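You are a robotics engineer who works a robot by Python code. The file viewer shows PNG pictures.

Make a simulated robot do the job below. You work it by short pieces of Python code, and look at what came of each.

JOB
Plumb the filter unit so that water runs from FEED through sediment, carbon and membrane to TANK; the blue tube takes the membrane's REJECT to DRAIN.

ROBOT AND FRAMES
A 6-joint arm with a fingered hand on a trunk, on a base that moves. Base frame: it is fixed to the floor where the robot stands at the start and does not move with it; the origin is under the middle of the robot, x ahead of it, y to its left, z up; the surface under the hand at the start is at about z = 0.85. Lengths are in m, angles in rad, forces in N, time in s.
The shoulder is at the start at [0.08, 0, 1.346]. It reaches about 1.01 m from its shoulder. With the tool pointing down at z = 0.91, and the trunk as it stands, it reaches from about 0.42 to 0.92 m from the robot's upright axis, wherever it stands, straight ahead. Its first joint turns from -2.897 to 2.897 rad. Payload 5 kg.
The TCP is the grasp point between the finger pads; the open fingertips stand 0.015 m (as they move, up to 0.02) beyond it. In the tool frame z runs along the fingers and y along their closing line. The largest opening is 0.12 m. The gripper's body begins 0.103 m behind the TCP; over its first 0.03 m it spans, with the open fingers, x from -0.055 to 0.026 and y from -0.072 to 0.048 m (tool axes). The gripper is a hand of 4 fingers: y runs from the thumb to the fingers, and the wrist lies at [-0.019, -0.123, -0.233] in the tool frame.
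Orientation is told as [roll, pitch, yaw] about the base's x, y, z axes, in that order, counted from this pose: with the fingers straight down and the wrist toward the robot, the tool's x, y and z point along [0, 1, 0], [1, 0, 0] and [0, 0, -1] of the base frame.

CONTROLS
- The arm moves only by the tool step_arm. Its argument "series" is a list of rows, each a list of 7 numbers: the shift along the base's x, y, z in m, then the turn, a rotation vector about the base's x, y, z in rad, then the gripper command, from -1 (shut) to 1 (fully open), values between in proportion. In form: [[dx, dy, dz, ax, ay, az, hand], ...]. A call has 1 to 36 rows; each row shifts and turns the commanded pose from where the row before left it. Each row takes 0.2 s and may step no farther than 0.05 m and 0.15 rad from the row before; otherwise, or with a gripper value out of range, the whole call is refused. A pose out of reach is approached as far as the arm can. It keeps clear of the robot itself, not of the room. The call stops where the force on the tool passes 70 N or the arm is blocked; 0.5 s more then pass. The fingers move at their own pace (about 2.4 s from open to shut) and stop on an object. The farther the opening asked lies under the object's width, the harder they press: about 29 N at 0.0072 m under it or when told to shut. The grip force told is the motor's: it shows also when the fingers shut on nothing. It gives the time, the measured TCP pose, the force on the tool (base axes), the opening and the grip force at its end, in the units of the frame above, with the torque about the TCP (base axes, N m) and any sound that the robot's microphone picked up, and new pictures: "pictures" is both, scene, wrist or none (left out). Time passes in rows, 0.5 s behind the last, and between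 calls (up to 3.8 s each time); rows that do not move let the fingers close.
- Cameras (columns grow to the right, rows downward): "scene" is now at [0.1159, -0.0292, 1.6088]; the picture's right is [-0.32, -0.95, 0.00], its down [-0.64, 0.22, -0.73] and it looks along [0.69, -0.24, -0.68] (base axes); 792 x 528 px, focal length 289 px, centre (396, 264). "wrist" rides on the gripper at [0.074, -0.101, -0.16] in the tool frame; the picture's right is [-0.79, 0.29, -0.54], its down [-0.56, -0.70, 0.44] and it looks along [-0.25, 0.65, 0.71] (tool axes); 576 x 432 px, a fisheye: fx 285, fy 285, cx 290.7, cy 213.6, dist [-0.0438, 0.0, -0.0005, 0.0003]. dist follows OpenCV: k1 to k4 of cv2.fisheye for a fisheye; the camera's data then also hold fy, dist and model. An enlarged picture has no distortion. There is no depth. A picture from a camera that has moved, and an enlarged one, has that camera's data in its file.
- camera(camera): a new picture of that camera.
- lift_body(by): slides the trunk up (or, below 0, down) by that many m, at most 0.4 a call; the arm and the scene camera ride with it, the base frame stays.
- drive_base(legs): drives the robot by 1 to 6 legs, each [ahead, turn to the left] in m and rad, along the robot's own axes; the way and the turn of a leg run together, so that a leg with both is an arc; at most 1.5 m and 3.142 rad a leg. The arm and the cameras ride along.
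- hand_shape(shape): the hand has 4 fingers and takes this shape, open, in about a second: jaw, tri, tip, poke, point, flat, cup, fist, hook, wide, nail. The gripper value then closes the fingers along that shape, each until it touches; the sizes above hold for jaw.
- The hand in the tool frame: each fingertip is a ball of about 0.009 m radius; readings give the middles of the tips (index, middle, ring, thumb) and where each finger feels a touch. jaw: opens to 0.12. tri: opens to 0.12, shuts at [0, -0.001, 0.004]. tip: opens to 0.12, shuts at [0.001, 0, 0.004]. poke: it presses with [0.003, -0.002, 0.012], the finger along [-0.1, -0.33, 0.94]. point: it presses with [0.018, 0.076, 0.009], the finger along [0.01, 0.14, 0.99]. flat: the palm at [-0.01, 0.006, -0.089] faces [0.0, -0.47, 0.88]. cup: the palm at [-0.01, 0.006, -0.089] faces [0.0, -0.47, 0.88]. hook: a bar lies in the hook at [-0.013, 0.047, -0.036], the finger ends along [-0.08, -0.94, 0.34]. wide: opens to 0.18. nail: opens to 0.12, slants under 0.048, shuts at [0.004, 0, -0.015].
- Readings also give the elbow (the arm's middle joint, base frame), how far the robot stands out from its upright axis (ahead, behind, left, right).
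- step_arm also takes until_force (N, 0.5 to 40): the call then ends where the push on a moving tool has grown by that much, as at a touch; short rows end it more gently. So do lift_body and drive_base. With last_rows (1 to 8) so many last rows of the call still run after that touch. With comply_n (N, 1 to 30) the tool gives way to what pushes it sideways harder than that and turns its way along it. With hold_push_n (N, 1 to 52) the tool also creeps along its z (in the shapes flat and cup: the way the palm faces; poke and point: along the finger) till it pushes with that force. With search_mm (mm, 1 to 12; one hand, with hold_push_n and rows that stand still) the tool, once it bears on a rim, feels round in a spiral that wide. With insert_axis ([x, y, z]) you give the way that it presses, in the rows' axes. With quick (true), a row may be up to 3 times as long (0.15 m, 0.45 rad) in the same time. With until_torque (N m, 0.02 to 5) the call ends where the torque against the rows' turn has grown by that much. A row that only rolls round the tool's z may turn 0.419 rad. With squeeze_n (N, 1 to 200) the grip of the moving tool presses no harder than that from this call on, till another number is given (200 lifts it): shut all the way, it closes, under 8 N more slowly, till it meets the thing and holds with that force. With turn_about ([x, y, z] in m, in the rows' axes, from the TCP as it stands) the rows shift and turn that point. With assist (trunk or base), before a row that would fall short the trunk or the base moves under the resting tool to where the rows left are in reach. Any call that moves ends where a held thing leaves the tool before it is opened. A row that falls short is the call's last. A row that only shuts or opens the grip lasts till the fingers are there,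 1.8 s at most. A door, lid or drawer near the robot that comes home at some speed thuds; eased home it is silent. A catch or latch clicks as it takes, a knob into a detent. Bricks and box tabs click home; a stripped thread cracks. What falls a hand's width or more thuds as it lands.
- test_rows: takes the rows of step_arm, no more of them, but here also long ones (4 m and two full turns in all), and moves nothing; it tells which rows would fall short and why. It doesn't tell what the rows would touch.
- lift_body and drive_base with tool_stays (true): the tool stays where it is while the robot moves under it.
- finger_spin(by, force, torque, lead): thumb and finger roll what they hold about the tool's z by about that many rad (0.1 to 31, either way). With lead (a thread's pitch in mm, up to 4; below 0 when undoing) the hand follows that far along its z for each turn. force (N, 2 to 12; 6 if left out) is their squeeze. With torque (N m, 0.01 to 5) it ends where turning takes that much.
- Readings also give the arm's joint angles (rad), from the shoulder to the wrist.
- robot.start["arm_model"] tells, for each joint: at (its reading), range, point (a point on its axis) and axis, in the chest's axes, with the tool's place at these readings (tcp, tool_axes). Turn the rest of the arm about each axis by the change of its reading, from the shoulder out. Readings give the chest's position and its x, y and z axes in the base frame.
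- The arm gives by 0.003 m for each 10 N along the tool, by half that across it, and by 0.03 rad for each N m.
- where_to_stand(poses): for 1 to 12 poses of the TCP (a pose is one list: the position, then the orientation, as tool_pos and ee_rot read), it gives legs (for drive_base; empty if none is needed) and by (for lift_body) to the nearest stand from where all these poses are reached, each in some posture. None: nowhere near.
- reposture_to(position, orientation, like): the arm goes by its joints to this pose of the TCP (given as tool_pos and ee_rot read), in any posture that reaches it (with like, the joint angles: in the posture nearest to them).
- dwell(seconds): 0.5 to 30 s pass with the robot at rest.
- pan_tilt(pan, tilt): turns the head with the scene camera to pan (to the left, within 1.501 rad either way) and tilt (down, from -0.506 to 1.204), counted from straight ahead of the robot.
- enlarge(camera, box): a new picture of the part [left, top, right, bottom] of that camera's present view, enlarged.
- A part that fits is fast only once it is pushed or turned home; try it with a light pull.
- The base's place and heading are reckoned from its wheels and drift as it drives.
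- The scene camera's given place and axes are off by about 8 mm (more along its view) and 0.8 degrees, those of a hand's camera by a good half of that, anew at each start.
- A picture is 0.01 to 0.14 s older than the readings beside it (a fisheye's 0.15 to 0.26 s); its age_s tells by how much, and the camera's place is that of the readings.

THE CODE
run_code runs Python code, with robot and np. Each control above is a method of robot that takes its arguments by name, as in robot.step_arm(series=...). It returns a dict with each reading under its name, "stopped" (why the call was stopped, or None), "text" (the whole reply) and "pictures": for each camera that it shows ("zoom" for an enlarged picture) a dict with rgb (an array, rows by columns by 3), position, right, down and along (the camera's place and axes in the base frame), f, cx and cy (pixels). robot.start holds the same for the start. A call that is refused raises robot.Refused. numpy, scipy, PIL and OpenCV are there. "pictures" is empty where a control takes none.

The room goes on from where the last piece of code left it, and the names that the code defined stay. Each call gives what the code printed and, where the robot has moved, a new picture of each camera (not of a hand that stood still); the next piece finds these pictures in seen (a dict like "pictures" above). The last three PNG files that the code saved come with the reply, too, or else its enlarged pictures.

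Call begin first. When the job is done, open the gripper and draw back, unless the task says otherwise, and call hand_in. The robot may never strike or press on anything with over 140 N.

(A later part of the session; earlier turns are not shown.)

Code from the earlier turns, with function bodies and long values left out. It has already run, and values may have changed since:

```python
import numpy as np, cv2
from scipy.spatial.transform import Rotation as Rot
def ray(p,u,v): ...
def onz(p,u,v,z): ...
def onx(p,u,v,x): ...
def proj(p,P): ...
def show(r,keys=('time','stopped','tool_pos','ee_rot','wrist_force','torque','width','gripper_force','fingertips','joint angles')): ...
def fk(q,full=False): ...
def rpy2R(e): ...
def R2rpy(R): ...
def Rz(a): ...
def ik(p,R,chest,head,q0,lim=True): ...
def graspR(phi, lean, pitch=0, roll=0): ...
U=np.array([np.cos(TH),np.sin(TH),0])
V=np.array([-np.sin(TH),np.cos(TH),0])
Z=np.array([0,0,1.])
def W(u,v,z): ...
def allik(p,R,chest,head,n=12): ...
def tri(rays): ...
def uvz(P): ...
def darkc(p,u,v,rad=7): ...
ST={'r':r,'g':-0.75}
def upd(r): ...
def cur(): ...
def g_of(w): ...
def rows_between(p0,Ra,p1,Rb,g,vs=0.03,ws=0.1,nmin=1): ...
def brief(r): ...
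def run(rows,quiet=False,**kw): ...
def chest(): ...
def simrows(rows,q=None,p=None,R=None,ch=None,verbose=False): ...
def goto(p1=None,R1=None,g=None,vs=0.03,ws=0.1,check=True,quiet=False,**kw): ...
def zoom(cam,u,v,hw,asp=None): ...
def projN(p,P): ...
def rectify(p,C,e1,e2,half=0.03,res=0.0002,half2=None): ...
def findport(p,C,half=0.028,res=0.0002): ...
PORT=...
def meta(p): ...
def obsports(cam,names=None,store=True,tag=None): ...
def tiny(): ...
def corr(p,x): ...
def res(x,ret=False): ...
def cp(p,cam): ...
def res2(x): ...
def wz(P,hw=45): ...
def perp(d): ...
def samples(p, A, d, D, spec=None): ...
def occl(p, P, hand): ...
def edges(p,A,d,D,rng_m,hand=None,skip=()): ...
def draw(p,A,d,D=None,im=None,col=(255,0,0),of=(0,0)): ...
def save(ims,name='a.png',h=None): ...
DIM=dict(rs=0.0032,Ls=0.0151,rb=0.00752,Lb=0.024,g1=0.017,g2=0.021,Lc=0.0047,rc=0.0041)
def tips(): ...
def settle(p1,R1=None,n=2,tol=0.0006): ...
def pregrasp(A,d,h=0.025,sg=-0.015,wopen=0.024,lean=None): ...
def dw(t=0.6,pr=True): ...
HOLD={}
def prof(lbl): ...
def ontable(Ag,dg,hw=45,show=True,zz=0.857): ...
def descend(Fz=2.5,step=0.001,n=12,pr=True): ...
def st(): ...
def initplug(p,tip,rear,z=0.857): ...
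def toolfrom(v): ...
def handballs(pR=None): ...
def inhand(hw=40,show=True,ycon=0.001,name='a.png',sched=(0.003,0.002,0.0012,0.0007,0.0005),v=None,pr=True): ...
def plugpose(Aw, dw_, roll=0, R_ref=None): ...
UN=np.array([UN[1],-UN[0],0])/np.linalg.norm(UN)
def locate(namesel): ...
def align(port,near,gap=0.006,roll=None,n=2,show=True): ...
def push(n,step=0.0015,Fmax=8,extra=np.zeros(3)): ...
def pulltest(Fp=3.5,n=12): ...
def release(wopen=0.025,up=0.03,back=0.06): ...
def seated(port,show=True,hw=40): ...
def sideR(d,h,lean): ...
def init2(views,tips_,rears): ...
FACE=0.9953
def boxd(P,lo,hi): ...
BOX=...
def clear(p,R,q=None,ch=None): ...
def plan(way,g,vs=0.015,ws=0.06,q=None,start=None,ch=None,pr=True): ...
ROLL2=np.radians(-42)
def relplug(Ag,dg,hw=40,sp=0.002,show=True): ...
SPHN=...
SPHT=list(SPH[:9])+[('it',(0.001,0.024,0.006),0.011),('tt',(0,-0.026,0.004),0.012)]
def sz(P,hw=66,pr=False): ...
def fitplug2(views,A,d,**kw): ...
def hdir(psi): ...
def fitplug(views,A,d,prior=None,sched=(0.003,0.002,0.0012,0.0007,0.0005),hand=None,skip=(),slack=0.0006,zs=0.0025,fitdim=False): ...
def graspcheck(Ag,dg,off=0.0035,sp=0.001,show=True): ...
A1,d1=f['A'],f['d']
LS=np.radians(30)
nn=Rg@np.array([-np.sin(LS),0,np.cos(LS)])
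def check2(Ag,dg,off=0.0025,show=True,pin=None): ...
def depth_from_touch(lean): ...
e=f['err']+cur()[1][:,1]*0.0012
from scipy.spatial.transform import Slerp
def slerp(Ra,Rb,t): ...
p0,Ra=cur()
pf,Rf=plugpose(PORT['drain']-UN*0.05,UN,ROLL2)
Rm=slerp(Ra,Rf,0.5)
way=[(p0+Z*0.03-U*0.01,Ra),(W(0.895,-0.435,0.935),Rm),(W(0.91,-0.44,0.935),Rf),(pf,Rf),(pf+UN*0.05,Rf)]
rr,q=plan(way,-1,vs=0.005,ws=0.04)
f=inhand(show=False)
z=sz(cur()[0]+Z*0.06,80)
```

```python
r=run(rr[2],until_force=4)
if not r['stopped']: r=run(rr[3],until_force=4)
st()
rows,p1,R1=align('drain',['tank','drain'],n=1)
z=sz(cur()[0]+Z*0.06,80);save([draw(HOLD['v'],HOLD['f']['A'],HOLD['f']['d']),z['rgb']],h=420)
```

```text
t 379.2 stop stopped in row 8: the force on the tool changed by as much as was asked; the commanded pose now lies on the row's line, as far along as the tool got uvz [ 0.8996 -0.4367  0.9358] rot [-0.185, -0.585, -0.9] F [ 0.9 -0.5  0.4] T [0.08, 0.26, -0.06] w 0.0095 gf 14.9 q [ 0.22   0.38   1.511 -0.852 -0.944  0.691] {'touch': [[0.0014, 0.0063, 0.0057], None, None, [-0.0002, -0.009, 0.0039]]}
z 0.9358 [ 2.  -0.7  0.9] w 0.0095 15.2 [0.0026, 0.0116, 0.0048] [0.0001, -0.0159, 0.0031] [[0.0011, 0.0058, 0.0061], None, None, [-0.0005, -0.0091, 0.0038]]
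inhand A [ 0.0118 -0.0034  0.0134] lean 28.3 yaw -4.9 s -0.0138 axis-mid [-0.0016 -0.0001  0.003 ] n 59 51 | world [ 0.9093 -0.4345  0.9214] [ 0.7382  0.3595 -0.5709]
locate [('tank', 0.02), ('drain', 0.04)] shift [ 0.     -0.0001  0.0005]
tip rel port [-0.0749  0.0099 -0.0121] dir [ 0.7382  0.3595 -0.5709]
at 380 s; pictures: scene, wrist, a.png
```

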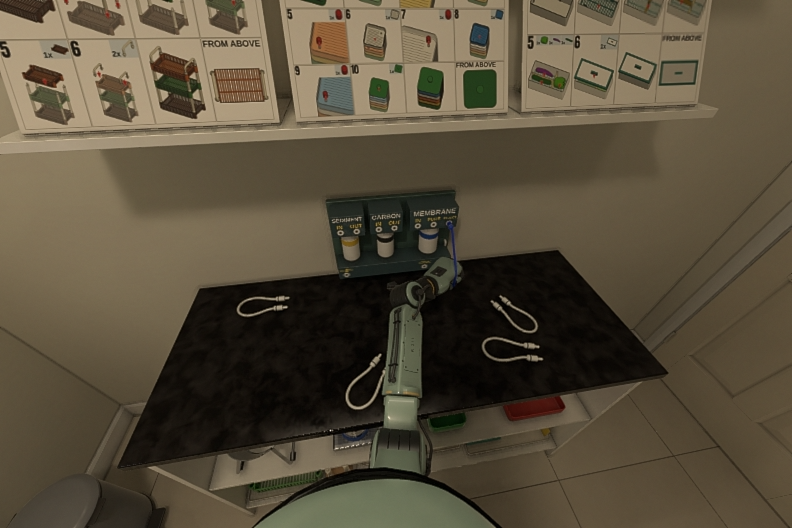

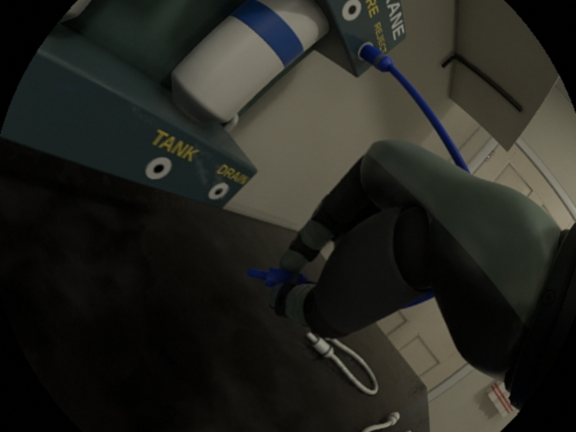

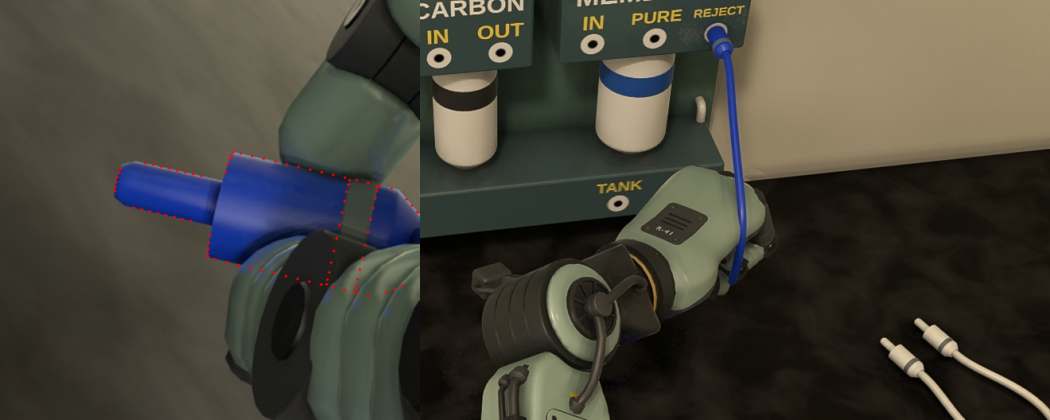

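```python
ROLL2=np.radians(-48)
p0,Ra=cur()
pf,Rf=plugpose(PORT['drain']-UN*0.033,UN,ROLL2)
Rm=slerp(Ra,Rf,0.5)
way=[(W(0.925,-0.43,0.952),Ra),(W(0.94,-0.43,0.955),Rm),(pf+Z*0.03+V*0.008,Rf),(pf,Rf),(pf+UN*0.033,Rf)]
rr,q=plan(way,-1,vs=0.004,ws=0.035)
for x in rr[:3]:
    r=run(x,until_force=4,quiet=True);F=dw(0.5)
    if r['stopped'] or np.linalg.norm(F)>2.5: break
f=inhand(show=False)
z=sz(cur()[0]+Z*0.06,80);save([z['rgb']],h=420)
```

```text
8 rows err 0.0000 jump 0.01 (np.float64(0.0427), 'it', 'rail') [ 0.2   0.45  1.45 -0.86 -0.97  0.7 ]
11 rows err 0.0000 jump 0.06 (np.float64(0.0346), 'it', 'rail') [ 0.14  0.47  1.28 -1.26 -0.97  1.35]
11 rows err 0.0000 jump 0.06 (np.float64(0.0338), 'tt', 'rail') [ 0.08  0.56  1.02 -1.57 -1.15  1.94]
8 rows err 0.0000 jump 0.02 (np.float64(0.0322), 'cam', 'rail') [ 0.09  0.58  0.9  -1.61 -1.13  2.06]
9 rows err 0.0000 jump 0.04 (np.float64(0.0003), 'cam', 'rail') [ 0.09  0.72  0.63 -1.67 -1.15  2.19]
uvz [ 0.9254 -0.43    0.953 ] F [ 0.02  0.18 -0.71] T [0.0, 0.0, 0.03] w 0.0095 14.9 [('touch', [[0.0013, 0.0056, 0.006], None, None, [-0.0001, -0.0096, 0.0037]])]
uvz [ 0.941  -0.4309  0.9563] F [ 2.89 -0.83  1.08] T [0.17, 0.33, -0.02] w 0.0095 15.3 [('touch', [[0.0014, 0.0062, 0.006], None, None, [-0.0005, -0.0093, 0.0035]])]
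inhand A [ 0.0118 -0.0034  0.0134] lean 28.3 yaw -5.0 s -0.0137 axis-mid [-0.0016 -0.0001  0.003 ] n 60 52 | world [ 0.9553 -0.4312  0.9454] [ 0.9308  0.1958 -0.3088]
at 385 s; pictures: scene, wrist, a.png
```

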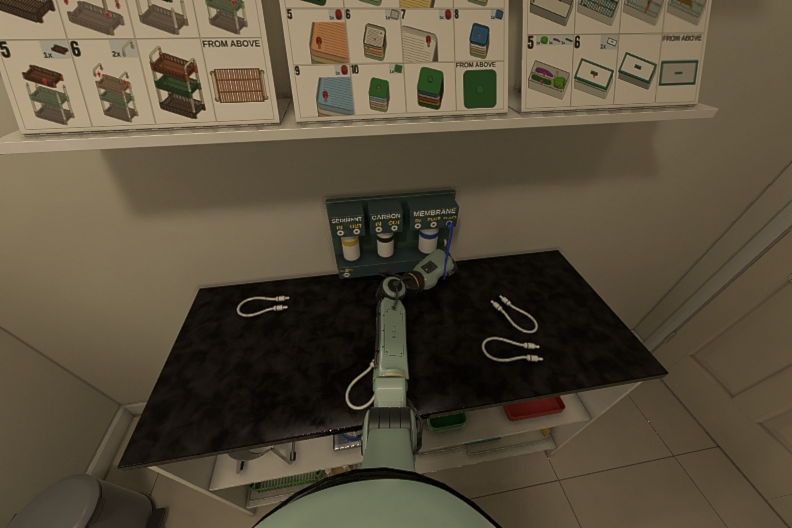

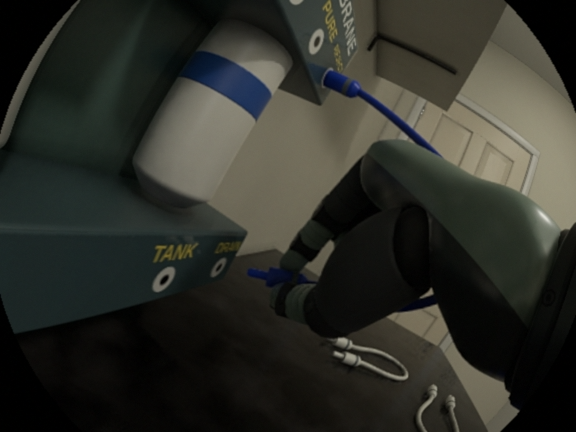

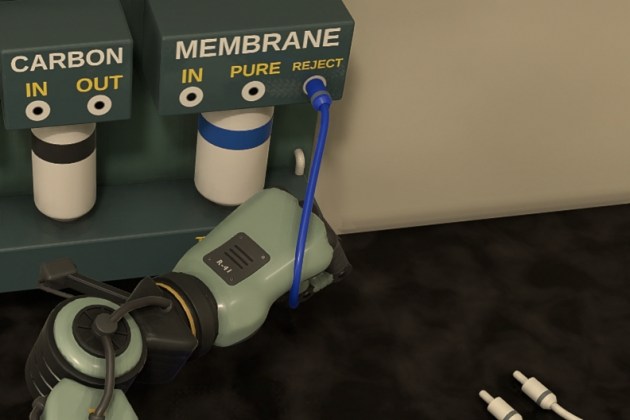

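```python
p0,Ra=cur()
way=[(p0+Z*0.035,Ra),(p0+Z*0.045+V*0.07,Ra)]
rr,q=plan(way,-1,vs=0.005,ws=0.035)
for x in rr:
    r=run(x,until_force=4,quiet=True);F=dw(0.5)
    if r['stopped']: break
f=inhand(show=False)
z=sz(cur()[0]+Z*0.03,80);save([z['rgb']],h=420)
```

```text
8 rows err 0.0000 jump 0.02 (np.float64(0.0341), 'it', 'rail') [ 0.14  0.48  1.37 -1.19 -0.99  1.23]
15 rows err 0.0000 jump 0.01 (np.float64(0.0414), 'it', 'can') [ 0.02  0.47  1.42 -1.23 -1.12  1.23]
uvz [ 0.9411 -0.4312  0.99  ] F [ 0.39 -0.6  -0.46] T [0.03, 0.03, -0.04] w 0.0095 14.9 [('touch', [[0.0013, 0.0054, 0.0065], None, None, [0.0005, -0.0088, 0.0038]])]
t 389.8 stop stopped in row 7: the force on the tool changed by as much as was asked; the commanded pose now lies on the row's line, as far along as the tool got uvz [ 0.9428 -0.4084  0.9936] rot [0.134, -0.769, -1.29] F [ 1.2 -1.2 -0.1] T [0.12, 0.17, 0.03] w 0.0095 gf 14.5 q [ 0.101  0.478  1.386 -1.201 -1.031  1.223] {'touch': [[0.0011, 0.0057, 0.0062], None, None, [0.0003, -0.0095, 0.0046]]}
uvz [ 0.9414 -0.4084  0.993 ] F [ 1.88 -1.69 -0.44] T [0.19, 0.25, 0.04] w 0.0095 15.1 [('touch', [[0.0008, 0.0063, 0.0057], None, None, [-0.0005, -0.0089, 0.0047]])]
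inhand A [ 0.0118 -0.0034  0.0136] lean 27.7 yaw -5.4 s -0.0137 axis-mid [-0.0017  0.      0.0032] n 57 52 | world [ 0.9555 -0.4094  0.9824] [ 0.9276  0.204  -0.3129]
at 390 s; pictures: scene, wrist, a.png
```

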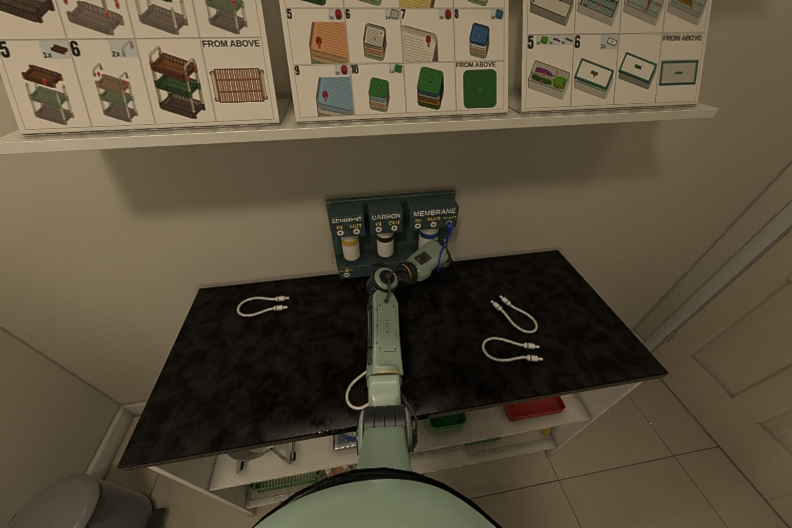

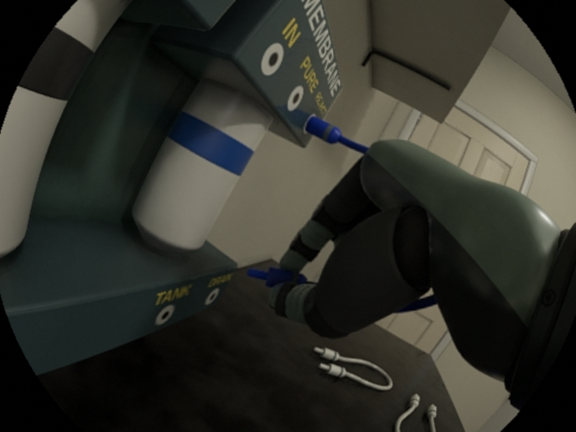

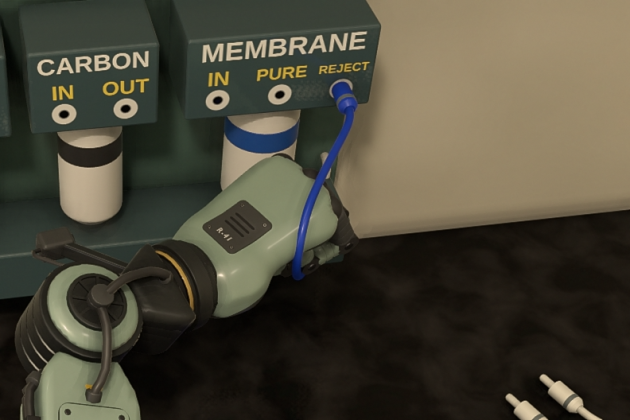

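```python
def poseDN(Pw,d,n):
    # pinch at Pw, plug axis d, hand on side n
    d=np.array(d,float);d/=np.linalg.norm(d);hd=HOLD['d'];R=sideR(d,-np.array(n,float),np.arctan2(hd[2],hd[0]))
    A=Pw+d*0.014
    return plugpose(A,d,R_ref=R)
p0,Ra=cur()
S1=poseDN(W(0.915,-0.43,0.945),W(0.15,0.1,-1),V)
way=[(W(0.935,-0.43,0.975),Ra),(W(0.915,-0.435,0.95),slerp(Ra,S1[1],0.5)),S1]
rr,q=plan(way,-1,vs=0.005,ws=0.04)
for x in rr:
    r=run(x,until_force=4,quiet=True);F=dw(0.5)
    if r['stopped']: break
f=inhand(show=False)
z=sz(cur()[0]+Z*0.05,80);save([z['rgb']],h=420)
```

```text
6 rows err 0.0000 jump 0.01 (np.float64(0.0432), 'it', 'can') [ 0.14  0.47  1.35 -1.22 -0.99  1.27]
15 rows err 0.0000 jump 0.05 (np.float64(0.0442), 'it', 'rail') [ 0.18  0.39  1.44 -1.06 -0.82  0.57]
15 rows err 0.0000 jump 0.05 (np.float64(0.0356), 'ipip', 'rail') [ 0.18  0.4   1.47 -0.81 -0.83 -0.21]
uvz [ 0.9341 -0.4304  0.9741] F [ 1.74 -0.75  0.02] T [0.1, 0.17, 0.03] w 0.0095 15.0 [('touch', [[0.001, 0.0056, 0.0062], None, None, [-0.0003, -0.0088, 0.0041]])]
uvz [ 0.9131 -0.4346  0.9518] F [ 0.19  0.19 -0.48] T [0.0, 0.02, 0.0] w 0.0095 14.9 [('touch', [[0.0006, 0.0063, 0.0063], None, None, [0.0, -0.0095, 0.0037]])]
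uvz [ 0.9153 -0.4238  0.9487] F [ 0.01  0.42 -0.33] T [-0.01, 0.04, 0.02] w 0.0095 14.9 [('touch', [[0.0022, 0.0063, 0.0068], None, None, [-0.0001, -0.0086, 0.0045]])]
inhand A [ 0.0118 -0.0034  0.0136] lean 27.4 yaw -5.8 s -0.0138 axis-mid [-0.0017  0.0001  0.0034] n 59 56 | world [ 0.916  -0.4294  0.9318] [ 0.1481  0.1091 -0.9829]
at 400 s; pictures: scene, wrist, a.png
```

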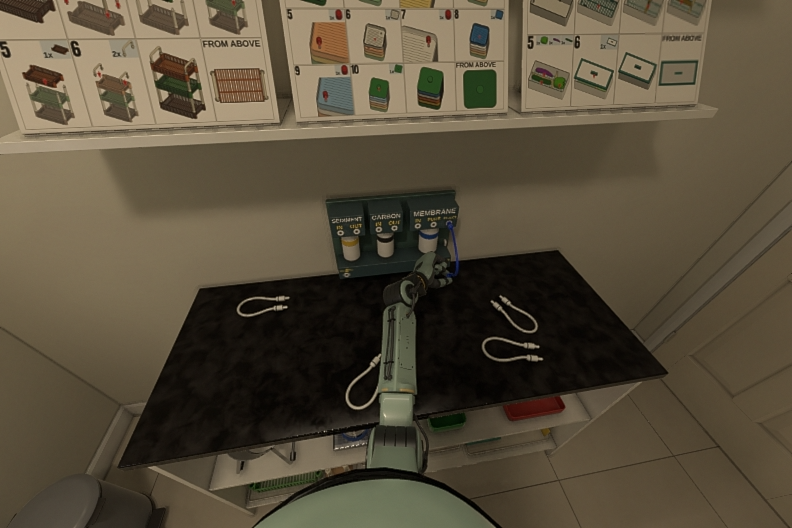

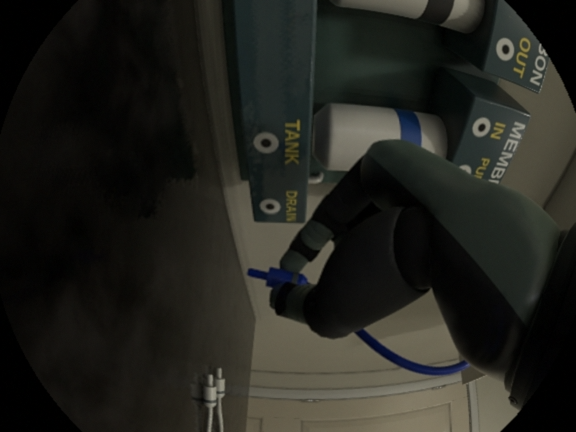

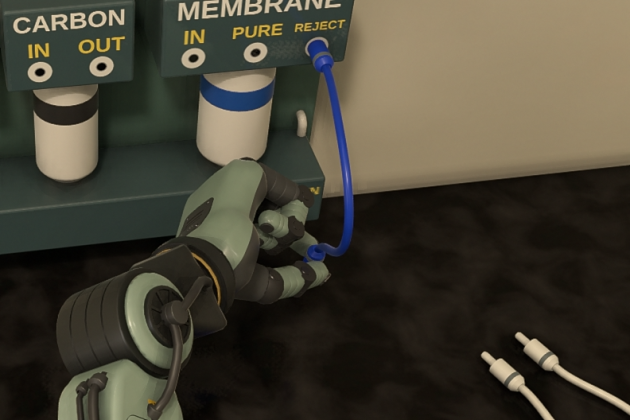

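```python
def nroll(a): return V*np.sin(np.radians(a))+Z*np.cos(np.radians(a))
S2=poseDN(W(0.92,-0.40,0.975),W(0.7,0,-0.7),V)
S3=poseDN(W(0.935,-0.39,0.99),W(1,-0.1,-0.15),nroll(72))
S4=poseDN(W(0.945,-0.39,0.95),W(1,0,0),nroll(55))
ROLL2=np.radians(-50)
pf,Rf=plugpose(PORT['drain']-UN*0.03,UN,ROLL2)
rr,q=plan([S2,S3,S4,(pf,Rf),(pf+UN*0.03,Rf)],-1,vs=0.005,ws=0.04)
ims=[]
for x in rr[:3]:
    r=run(x,until_force=4,quiet=True);F=dw(0.5);ims.append(sz(cur()[0]+Z*0.05,80)['rgb'][60:460,150:600])
    if r['stopped'] or np.linalg.norm(F)>1.5: break
f=inhand(show=False);save(ims)
```

```text
17 rows err 0.0000 jump 0.09 (np.float64(0.0289), 'cam', 'table') [ 0.1   0.31  1.32 -1.86 -0.72  1.14]
19 rows err 0.0000 jump 0.05 (np.float64(0.0219), 'wrist', 'table') [-0.    0.61  0.76 -1.99 -1.36  1.96]
9 rows err 0.0000 jump 0.03 (np.float64(0.0247), 'wrist', 'table') [ 0.    0.57  0.89 -1.73 -1.26  2.07]
12 rows err 0.0000 jump 0.01 (np.float64(0.0241), 'cam', 'rail') [ 0.09  0.61  0.8  -1.67 -1.17  2.12]
7 rows err 0.0000 jump 0.06 (np.float64(-0.0059), 'cam', 'rail') [ 0.08  0.77  0.5  -1.73 -1.2   2.28]
uvz [ 0.9181 -0.3947  0.9775] F [ 0.17  0.08 -0.18] T [-0.02, -0.03, -0.01] w 0.0095 14.5 [('touch', [[0.0011, 0.0065, 0.0061], None, None, [0.0001, -0.0085, 0.0037]])]
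uvz [ 0.933  -0.385   0.9924] F [-0.15 -0.1  -0.19] T [0.01, 0.02, 0.01] w 0.0095 15.1 [('touch', [[0.001, 0.0067, 0.0068], None, None, [0.0012, -0.0094, 0.004]])]
uvz [ 0.942  -0.387   0.9535] F [ 0.08 -0.05  0.31] T [-0.03, -0.01, -0.01] w 0.0095 14.5 [('touch', [[0.0017, 0.0066, 0.0056], None, None, [0.0001, -0.009, 0.0038]])]
inhand A [ 0.0114 -0.0037  0.0139] lean 27.9 yaw -6.8 s -0.0136 axis-mid [-0.0019  0.      0.0036] n 56 52 | world [ 0.959  -0.3918  0.9474] [ 0.9996 -0.0021 -0.0273]
at 412 s; pictures: scene, wrist, a.png
```

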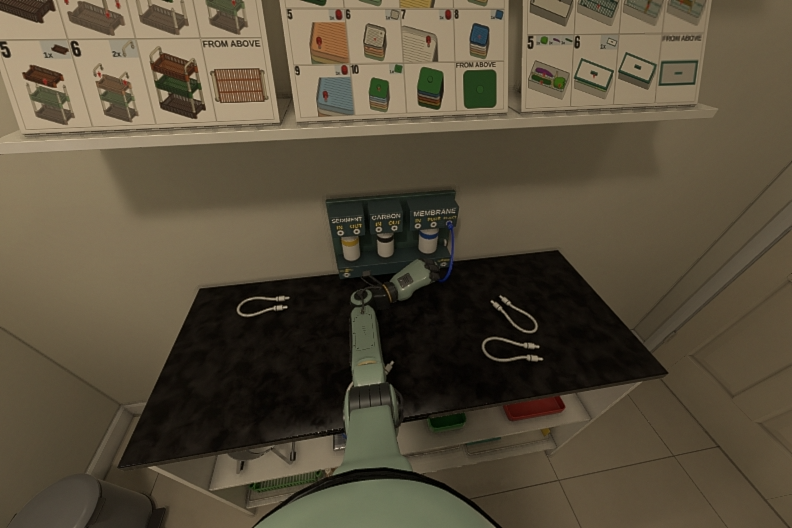

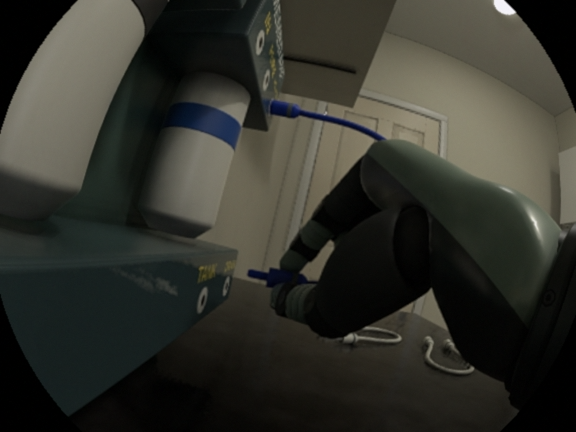

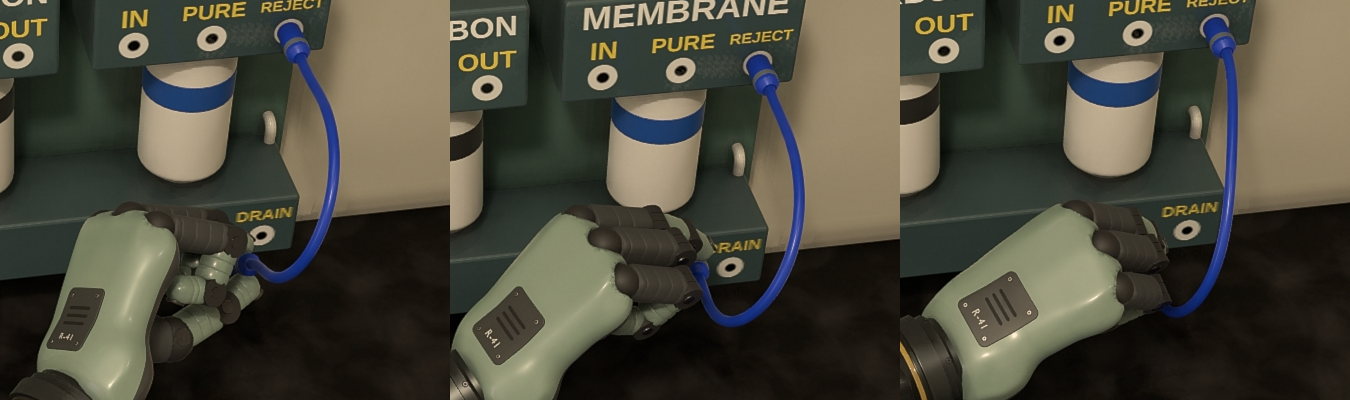

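```python
SPHT[0]=('cam',(0.077,-0.109,-0.169),0.016);SPHN[0]=SPHT[0];SPH=SPHT
BOX['rail']=((FACE,-0.465,0.903),(1.08,-0.072,0.962))
ROLL2=np.radians(-40)
pf,Rf=plugpose(PORT['drain']-UN*0.032,UN,ROLL2)
rr,q=plan([(pf+V*0.015+Z*0.005,Rf),(pf,Rf),(pf+UN*0.032,Rf)],-1,vs=0.004,ws=0.03)
print('cam at full insertion',uvz(pf+UN*0.032+Rf@np.array(SPHT[0][1])))
for x in rr[:2]:
    r=run(x,until_force=4,quiet=True);F=dw(0.5)
    if r['stopped'] or np.linalg.norm(F)>1.5: break
rows,p1,R1=align('drain',['tank','drain'],n=2,gap=0.005)
z=sz(cur()[0]+Z*0.06,80);save([draw(HOLD['v'],HOLD['f']['A'],HOLD['f']['d']),z['rgb']],h=420)
```

```text
10 rows err 0.0000 jump 0.03 (np.float64(0.0319), 'tt', 'rail') [ 0.07  0.58  1.   -1.43 -1.18  1.95]
4 rows err 0.0000 jump 0.01 (np.float64(0.0319), 'tt', 'rail') [ 0.1   0.58  0.98 -1.44 -1.16  1.97]
9 rows err 0.0000 jump 0.03 (np.float64(-0.0001), 'tt', 'rail') [ 0.09  0.71  0.75 -1.48 -1.15  2.08]
cam at full insertion [ 0.9807 -0.2328  1.0034]
uvz [ 0.947  -0.4215  0.938 ] F [ 0.26 -0.02 -0.16] T [0.0, 0.02, -0.01] w 0.0094 14.5 [('touch', [[0.0009, 0.0052, 0.0062], None, None, [0.0, -0.0086, 0.0038]])]
uvz [ 0.9461 -0.4352  0.9326] F [ 0.17 -0.37  0.02] T [-0.01, -0.01, 0.06] w 0.0094 14.6 [('touch', [[0.0015, 0.0061, 0.0062], None, None, [0.0003, -0.009, 0.0036]])]
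inhand A [ 0.0114 -0.0038  0.0138] lean 28.9 yaw -6.7 s -0.0136 axis-mid [-0.0018 -0.      0.0033] n 57 52 | world [ 0.9615 -0.4398  0.9257] [ 0.9999 -0.0089 -0.0117]
inhand A [ 0.0114 -0.0038  0.0137] lean 28.9 yaw -6.7 s -0.0136 axis-mid [-0.0018 -0.0001  0.0032] n 59 52 | world [ 0.9614 -0.4397  0.9257] [ 0.9999 -0.0092 -0.0112]
locate [('tank', 0.05), ('drain', 0.11)] shift [-0.0003 -0.0004  0.001 ]
tip rel port [-0.0192 -0.0012  0.0011] dir [ 0.9999 -0.0091 -0.0115]
at 417 s; pictures: scene, wrist, a.png
```

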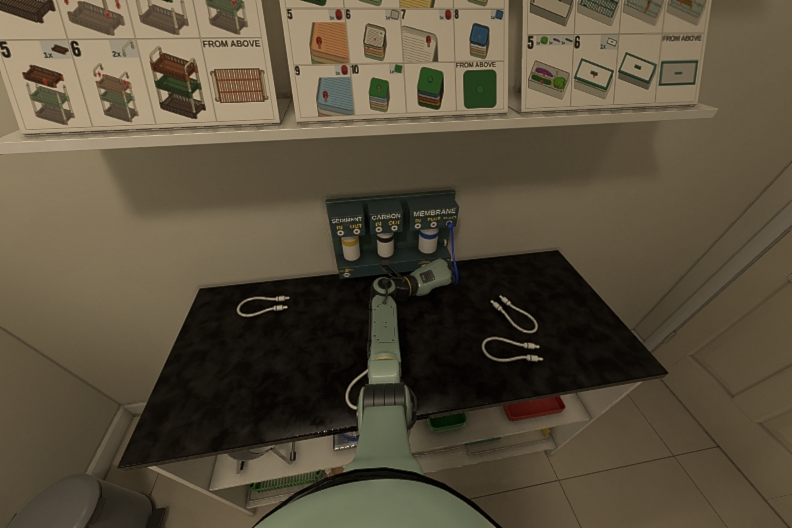

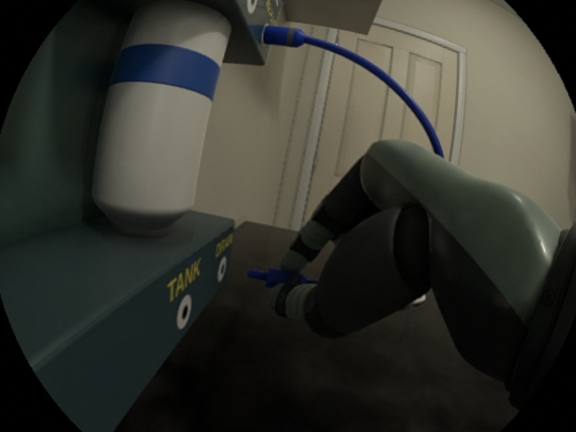

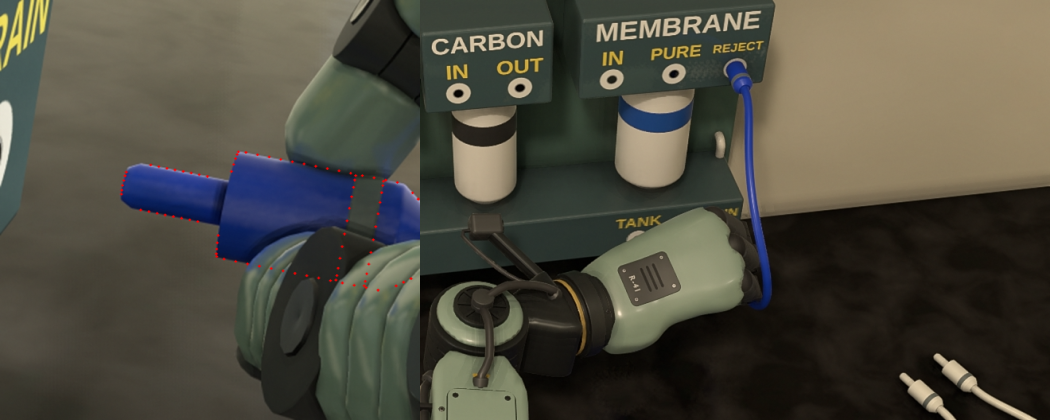

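```python
def lastcheck(port):
    # offset of the stem's tip from the bore, across the line of sight
    v=wz(PORT[port]-UN*0.008,45);f=inhand(v=v,show=False,sched=(0.0015,0.001,0.0007,0.0005),pr=False)
    p,R=toolfrom(v);A=p+R@HOLD['A'];d=R@HOLD['d'];tip=A+d*DIM['Ls'];e=PORT[port]-tip;e=e-(e@UN)*UN
    fp=findport(v,PORT[port],half=0.016)
    im=draw(v,A,d);u_,v_=projN(v,tip+UN*((PORT[port]-tip)@UN));cv2.circle(im,(int(u_),int(v_)),3,(0,255,0),-1)
    e2=None
    if fp is not None:
        o,dr=ray(v,*fp[0]);lat=np.cross(UN,dr);lat/=np.linalg.norm(lat);e2=lat*((o-tip)@lat)
    print('fit',f['good'],'by readings',uvz(e),'gap %.4f'%((PORT[port]-tip)@UN),'seen across',None if e2 is None else uvz(e2))
    return e,e2,im
def push(n,step=0.0015,Fmax=8,extra=np.zeros(3),pr=True):
    for i in range(n):
        r=run([list(UN*step+extra)+[0,0,0,-1]],quiet=True);snd=r.get('heard')
        F=uvz(dw(0.5,False));r2=ST['r'];snd=snd or r2.get('heard')
        p,R=cur();t=r2.get('touch') or [None]*4
        if pr and (np.linalg.norm(F)>1 or snd): print('A-u %.4f'%((p+R@HOLD['A'])@UN-PORT['rej']@UN),'F',np.round(F,1),'gf',r2['gripper_force'],r2['width'],t[0],t[3],snd or '')
        if r['stopped'] or np.linalg.norm(F)>Fmax or snd: break
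    return F,snd
r=run(rows,quiet=True);dw(0.5,False)
e,e2,im=lastcheck('drain');save([im],h=450)
```

```text
fit True by readings [-0.     -0.0009  0.0008] gap 0.0038 seen across None
at 419 s; pictures: scene, wrist, a.png
```

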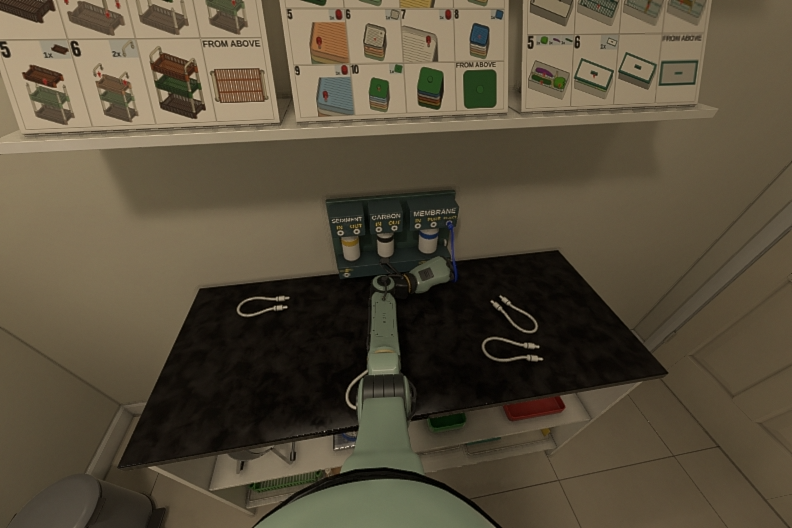

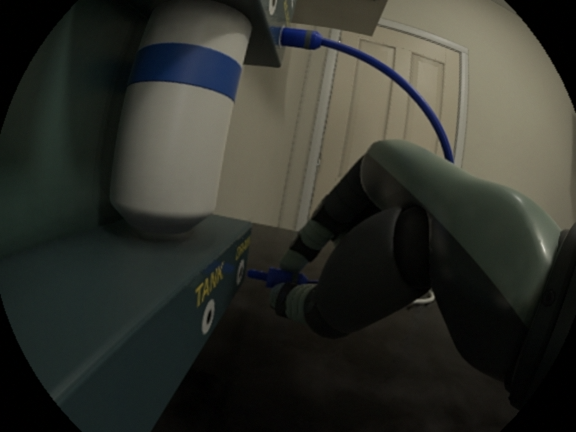

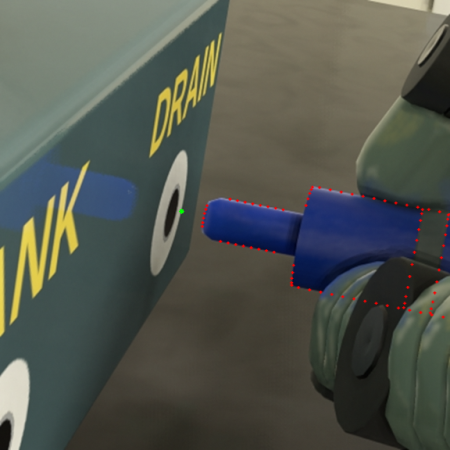

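```python
run([[0,0,0,0,0,0,-1]]*2,squeeze_n=22,quiet=True);st()
F,snd=push(9,Fmax=5)
v=wz(PORT['drain']-UN*0.01,45);f=inhand(v=v,show=False);im1=draw(v,f['A'],f['d'])
save([im1],h=420)
```

```text
z 0.9309 [-0.2 -0.2 -0. ] w 0.0063 21.8 [0.0032, 0.0111, 0.0044] [-0.0023, -0.0147, 0.0027] [[0.0023, 0.0065, 0.0066], None, None, [-0.0007, -0.0087, 0.0049]]
A-u -0.0126 F [-1.  -0.3  0.4] gf 21.4 0.0062 [0.0022, 0.0063, 0.0053] [-0.0021, -0.0092, 0.0048] 
A-u -0.0111 F [-3.6 -0.4  0.9] gf 21.6 0.006 [0.0011, 0.0064, 0.0053] [-0.0011, -0.008, 0.0052] 
A-u -0.0107 F [-5.2 -1.   1.5] gf 22.1 0.006 [0.0016, 0.0051, 0.0059] [-0.0017, -0.0087, 0.0056] 
BAD A [ 0.0115 -0.0034  0.0114] lean 29.5 yaw -6.7 s -0.0140 axis-mid [-0.0005  0.      0.0008] n 29 20 | world [ 0.9817 -0.437   0.9281] [ 0.9999 -0.0107 -0.01  ]
at 426 s; pictures: scene, wrist, a.png
```

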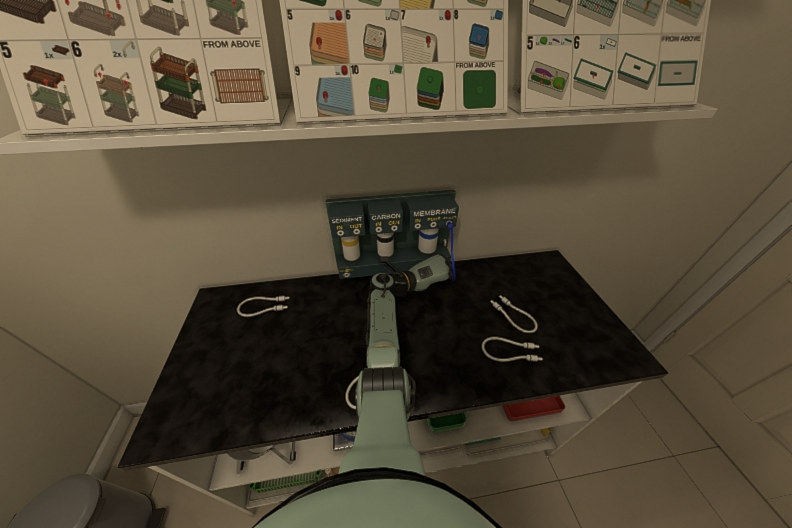

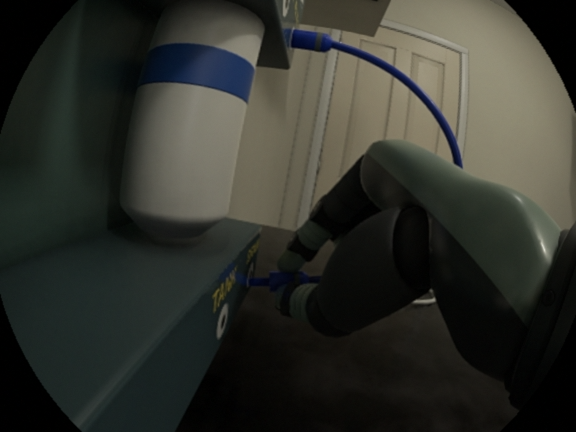

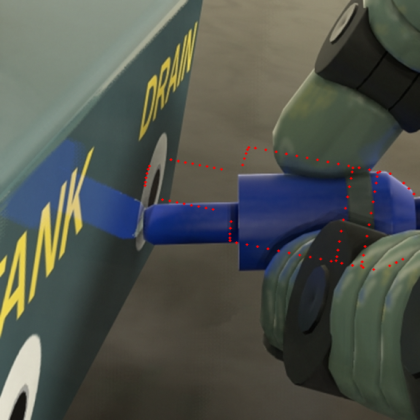

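```python
r=run([list(-UN*0.002)+[0,0,0,-1]]*6,quiet=True);st()
def refit(yaws=(-8,-16,-22,0,8),leans=(0,),hw=40):
    p,R=cur();v=wz(p+R@HOLD['A'],hw);A_,d_=HOLD['A'].copy(),HOLD['d'].copy();c=A_-d_*0.014;ln=np.arctan2(d_[2],d_[0]);best=None
    for y in yaws:
        for l in leans:
            y_=np.radians(y);l_=ln+np.radians(l);dd=np.array([np.cos(l_)*np.cos(y_),np.sin(y_),np.sin(l_)*np.cos(y_)]);HOLD.update(A=c+dd*0.014,d=dd)
            f=inhand(v=v,show=False,pr=False)
            if best is None or f['inl']>best['inl']: best=f
    HOLD.update(A=best['a'],d=best['dd']);return inhand(v=v,sched=(0.001,0.0007,0.0005))
f=refit()
```

```text
z 0.9303 [0.1 0.2 0.2] w 0.0058 21.6 [0.0016, 0.0111, 0.0049] [-0.0034, -0.0146, 0.003] [[-0.0001, 0.0066, 0.006], None, None, [-0.0035, -0.0092, 0.0046]]
inhand A [ 0.0083 -0.0064  0.015 ] lean 31.4 yaw -17.9 s -0.0144 axis-mid [-0.0024 -0.0002  0.0039] n 54 53 | world [ 0.972  -0.4374  0.9202] [ 0.9799  0.1201 -0.1595]
at 428 s; pictures: scene, wrist, a.png
```

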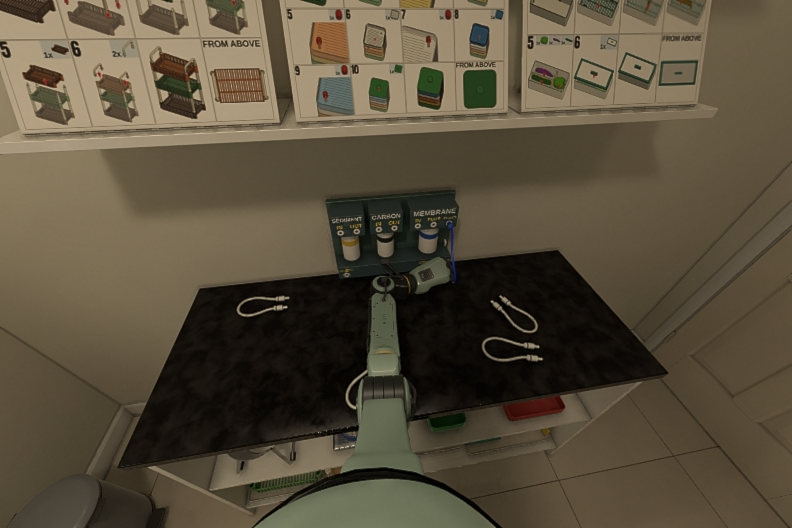

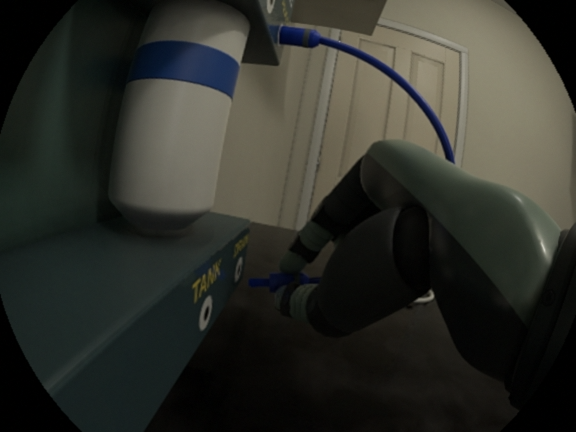

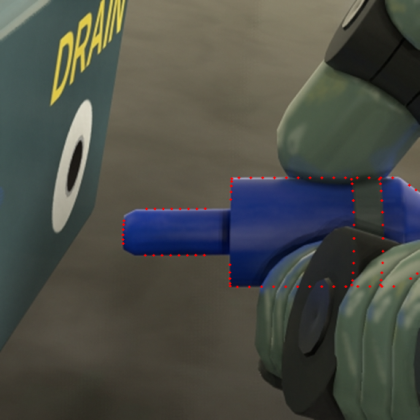

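```python
run([[0,0,0,0,0,0,-1]]*4,squeeze_n=12,quiet=True);st();st()
f=refit(yaws=(-18,-12,-6,0))
```

```text
z 0.9303 [0.1 0.3 0.1] w 0.0021 11.5 [0.0025, 0.0098, 0.0057] [-0.0037, -0.0162, 0.0036] [[0.0, 0.0055, 0.0073], None, None, [-0.0037, -0.0092, 0.0062]]
z 0.9303 [ 0.2 -0.1 -0.1] w 0.0021 12.2 [0.0025, 0.0098, 0.0057] [-0.0037, -0.0162, 0.0036] [[-0.0009, 0.0054, 0.007], None, None, [-0.0039, -0.0089, 0.006]]
inhand A [ 0.0081 -0.0073  0.0158] lean 32.7 yaw -17.3 s -0.0140 axis-mid [-0.0025  0.      0.004 ] n 52 50 | world [ 0.9724 -0.4372  0.919 ] [ 0.9806  0.0995 -0.1687]
at 430 s; pictures: scene, wrist, a.png
```

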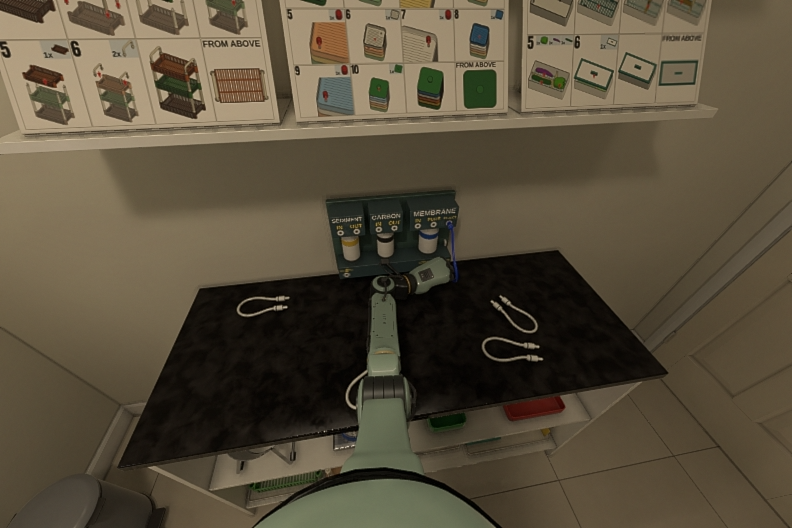

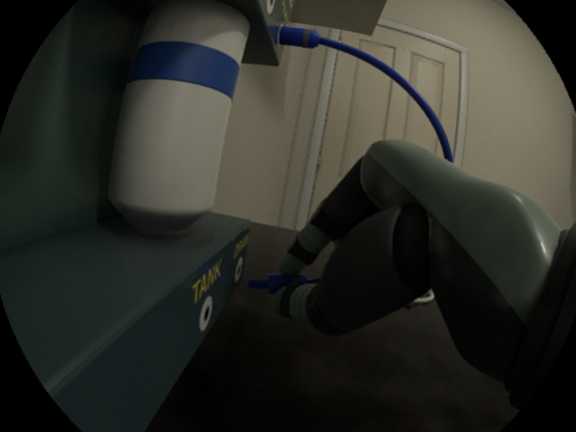

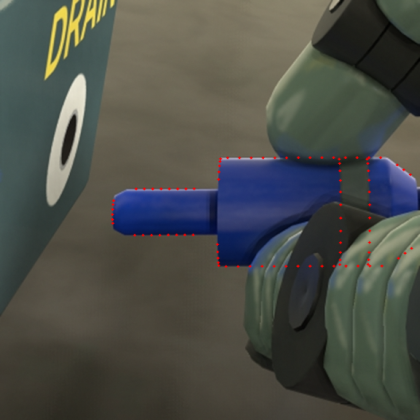

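```python
t,rs=locate(['tank','drain']);t=np.zeros(3) if t is None else t
p,R=toolfrom(f['v']);pc,_=cur();p=(p+t) if rs else (p+pc)/2
tip=p+R@(HOLD['A']+HOLD['d']*DIM['Ls']);mv=PORT['drain']-UN*0.003-tip;print('move',uvz(mv))
r=run([list(mv/4)+[0,0,0,-1]]*4,quiet=True);st()
e,e2,im=lastcheck('drain');save([im],h=576)
```

```text
locate [('tank', 0.09), ('drain', 0.06)] shift [-0.0007 -0.0007  0.0006]
move [ 0.0058 -0.0027  0.0084]
z 0.9380 [-0.2  0.1  0.1] w 0.0012 5.1 [0.0028, 0.0108, 0.0066] [-0.0021, -0.0163, 0.0041] [[0.0013, 0.0043, 0.0071], None, None, [-0.0025, -0.0086, 0.0064]]
fit True by readings [-0.     -0.0007 -0.0038] gap 0.0009 seen across [ 0.      0.0013 -0.0029]
at 432 s; pictures: scene, wrist, a.png
```

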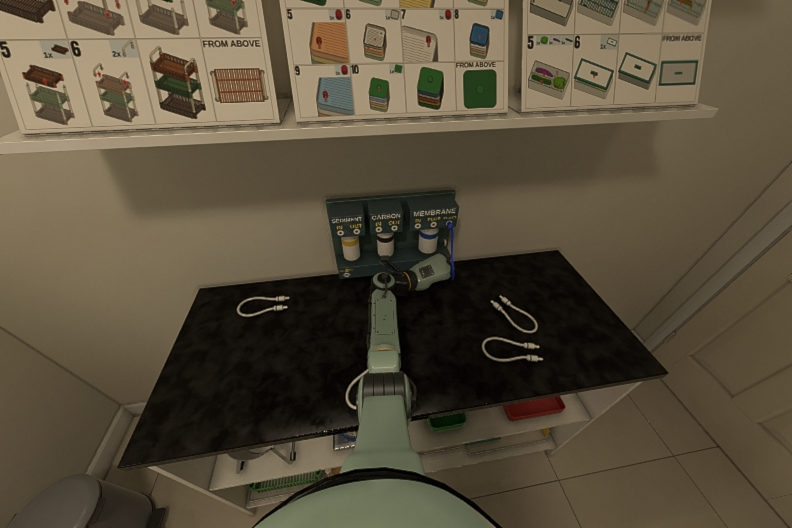

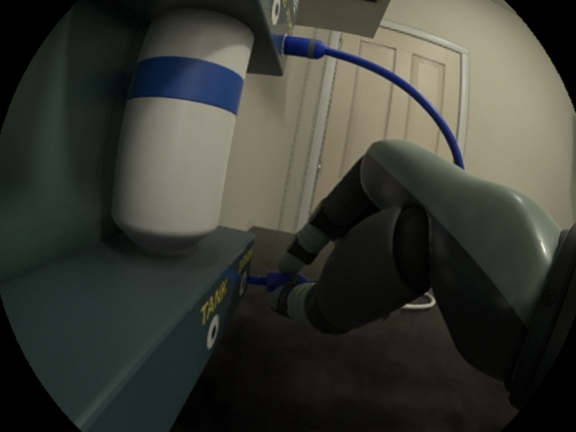

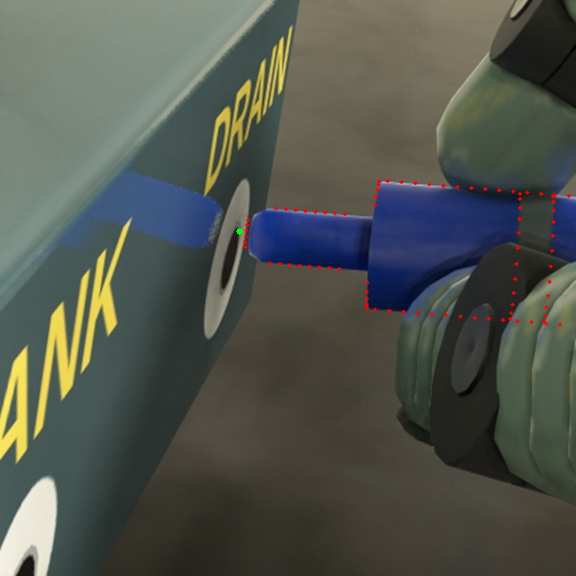

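```python
st();f=inhand(show=False)
def tipfix(port,near,gap):
    f=inhand(show=False,sched=(0.0015,0.001,0.0007,0.0005));t,rs=locate(near)
    p,R=toolfrom(f['v']);pc,_=cur();p=(p+t) if rs else (p+pc)/2
    tip=p+R@(HOLD['A']+HOLD['d']*DIM['Ls']);mv=PORT[port]-UN*gap-tip;print('move',uvz(mv));return mv
mv=tipfix('drain',['tank','drain'],0.002)
r=run([list(mv/2)+[0,0,0,-1]]*2,quiet=True);st()
e,e2,im=lastcheck('drain');save([im],h=450);print(HOLD['A'],HOLD['d'])
```

```text
z 0.9380 [0.  0.6 0.2] w 0.0012 5.8 [0.0028, 0.0108, 0.0066] [-0.0021, -0.0163, 0.0041] [[0.0007, 0.0052, 0.0064], None, None, [-0.0017, -0.0087, 0.0072]]
inhand A [ 0.0096 -0.0058  0.0166] lean 32.3 yaw -12.1 s -0.0142 axis-mid [-0.0025 -0.0001  0.0039] n 58 50 | world [ 0.9791 -0.4403  0.9302] [ 0.9937  0.0354 -0.1062]
inhand A [ 0.0096 -0.0058  0.0166] lean 32.3 yaw -12.1 s -0.0142 axis-mid [-0.0025 -0.0001  0.0039] n 58 50 | world [ 0.9791 -0.4403  0.9302] [ 0.9937  0.0355 -0.1063]
locate [('tank', 0.04), ('drain', 0.09)] shift [-0.0009 -0.0002 -0.0001]
move [ 0.0002  0.0009 -0.0031]
z 0.9370 [-0.1 -0.3 -0.2] w 0.0012 5.4 [0.0028, 0.0108, 0.0066] [-0.0021, -0.0163, 0.0041] [[0.0009, 0.0052, 0.0063], None, None, [-0.0018, -0.0087, 0.0071]]
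fit False by readings [ 0.      0.0006 -0.0002] gap 0.0004 seen across None
[ 0.0096 -0.0058  0.0166] [ 0.8269 -0.2095  0.5219]
at 433 s; pictures: scene, wrist, a.png
```

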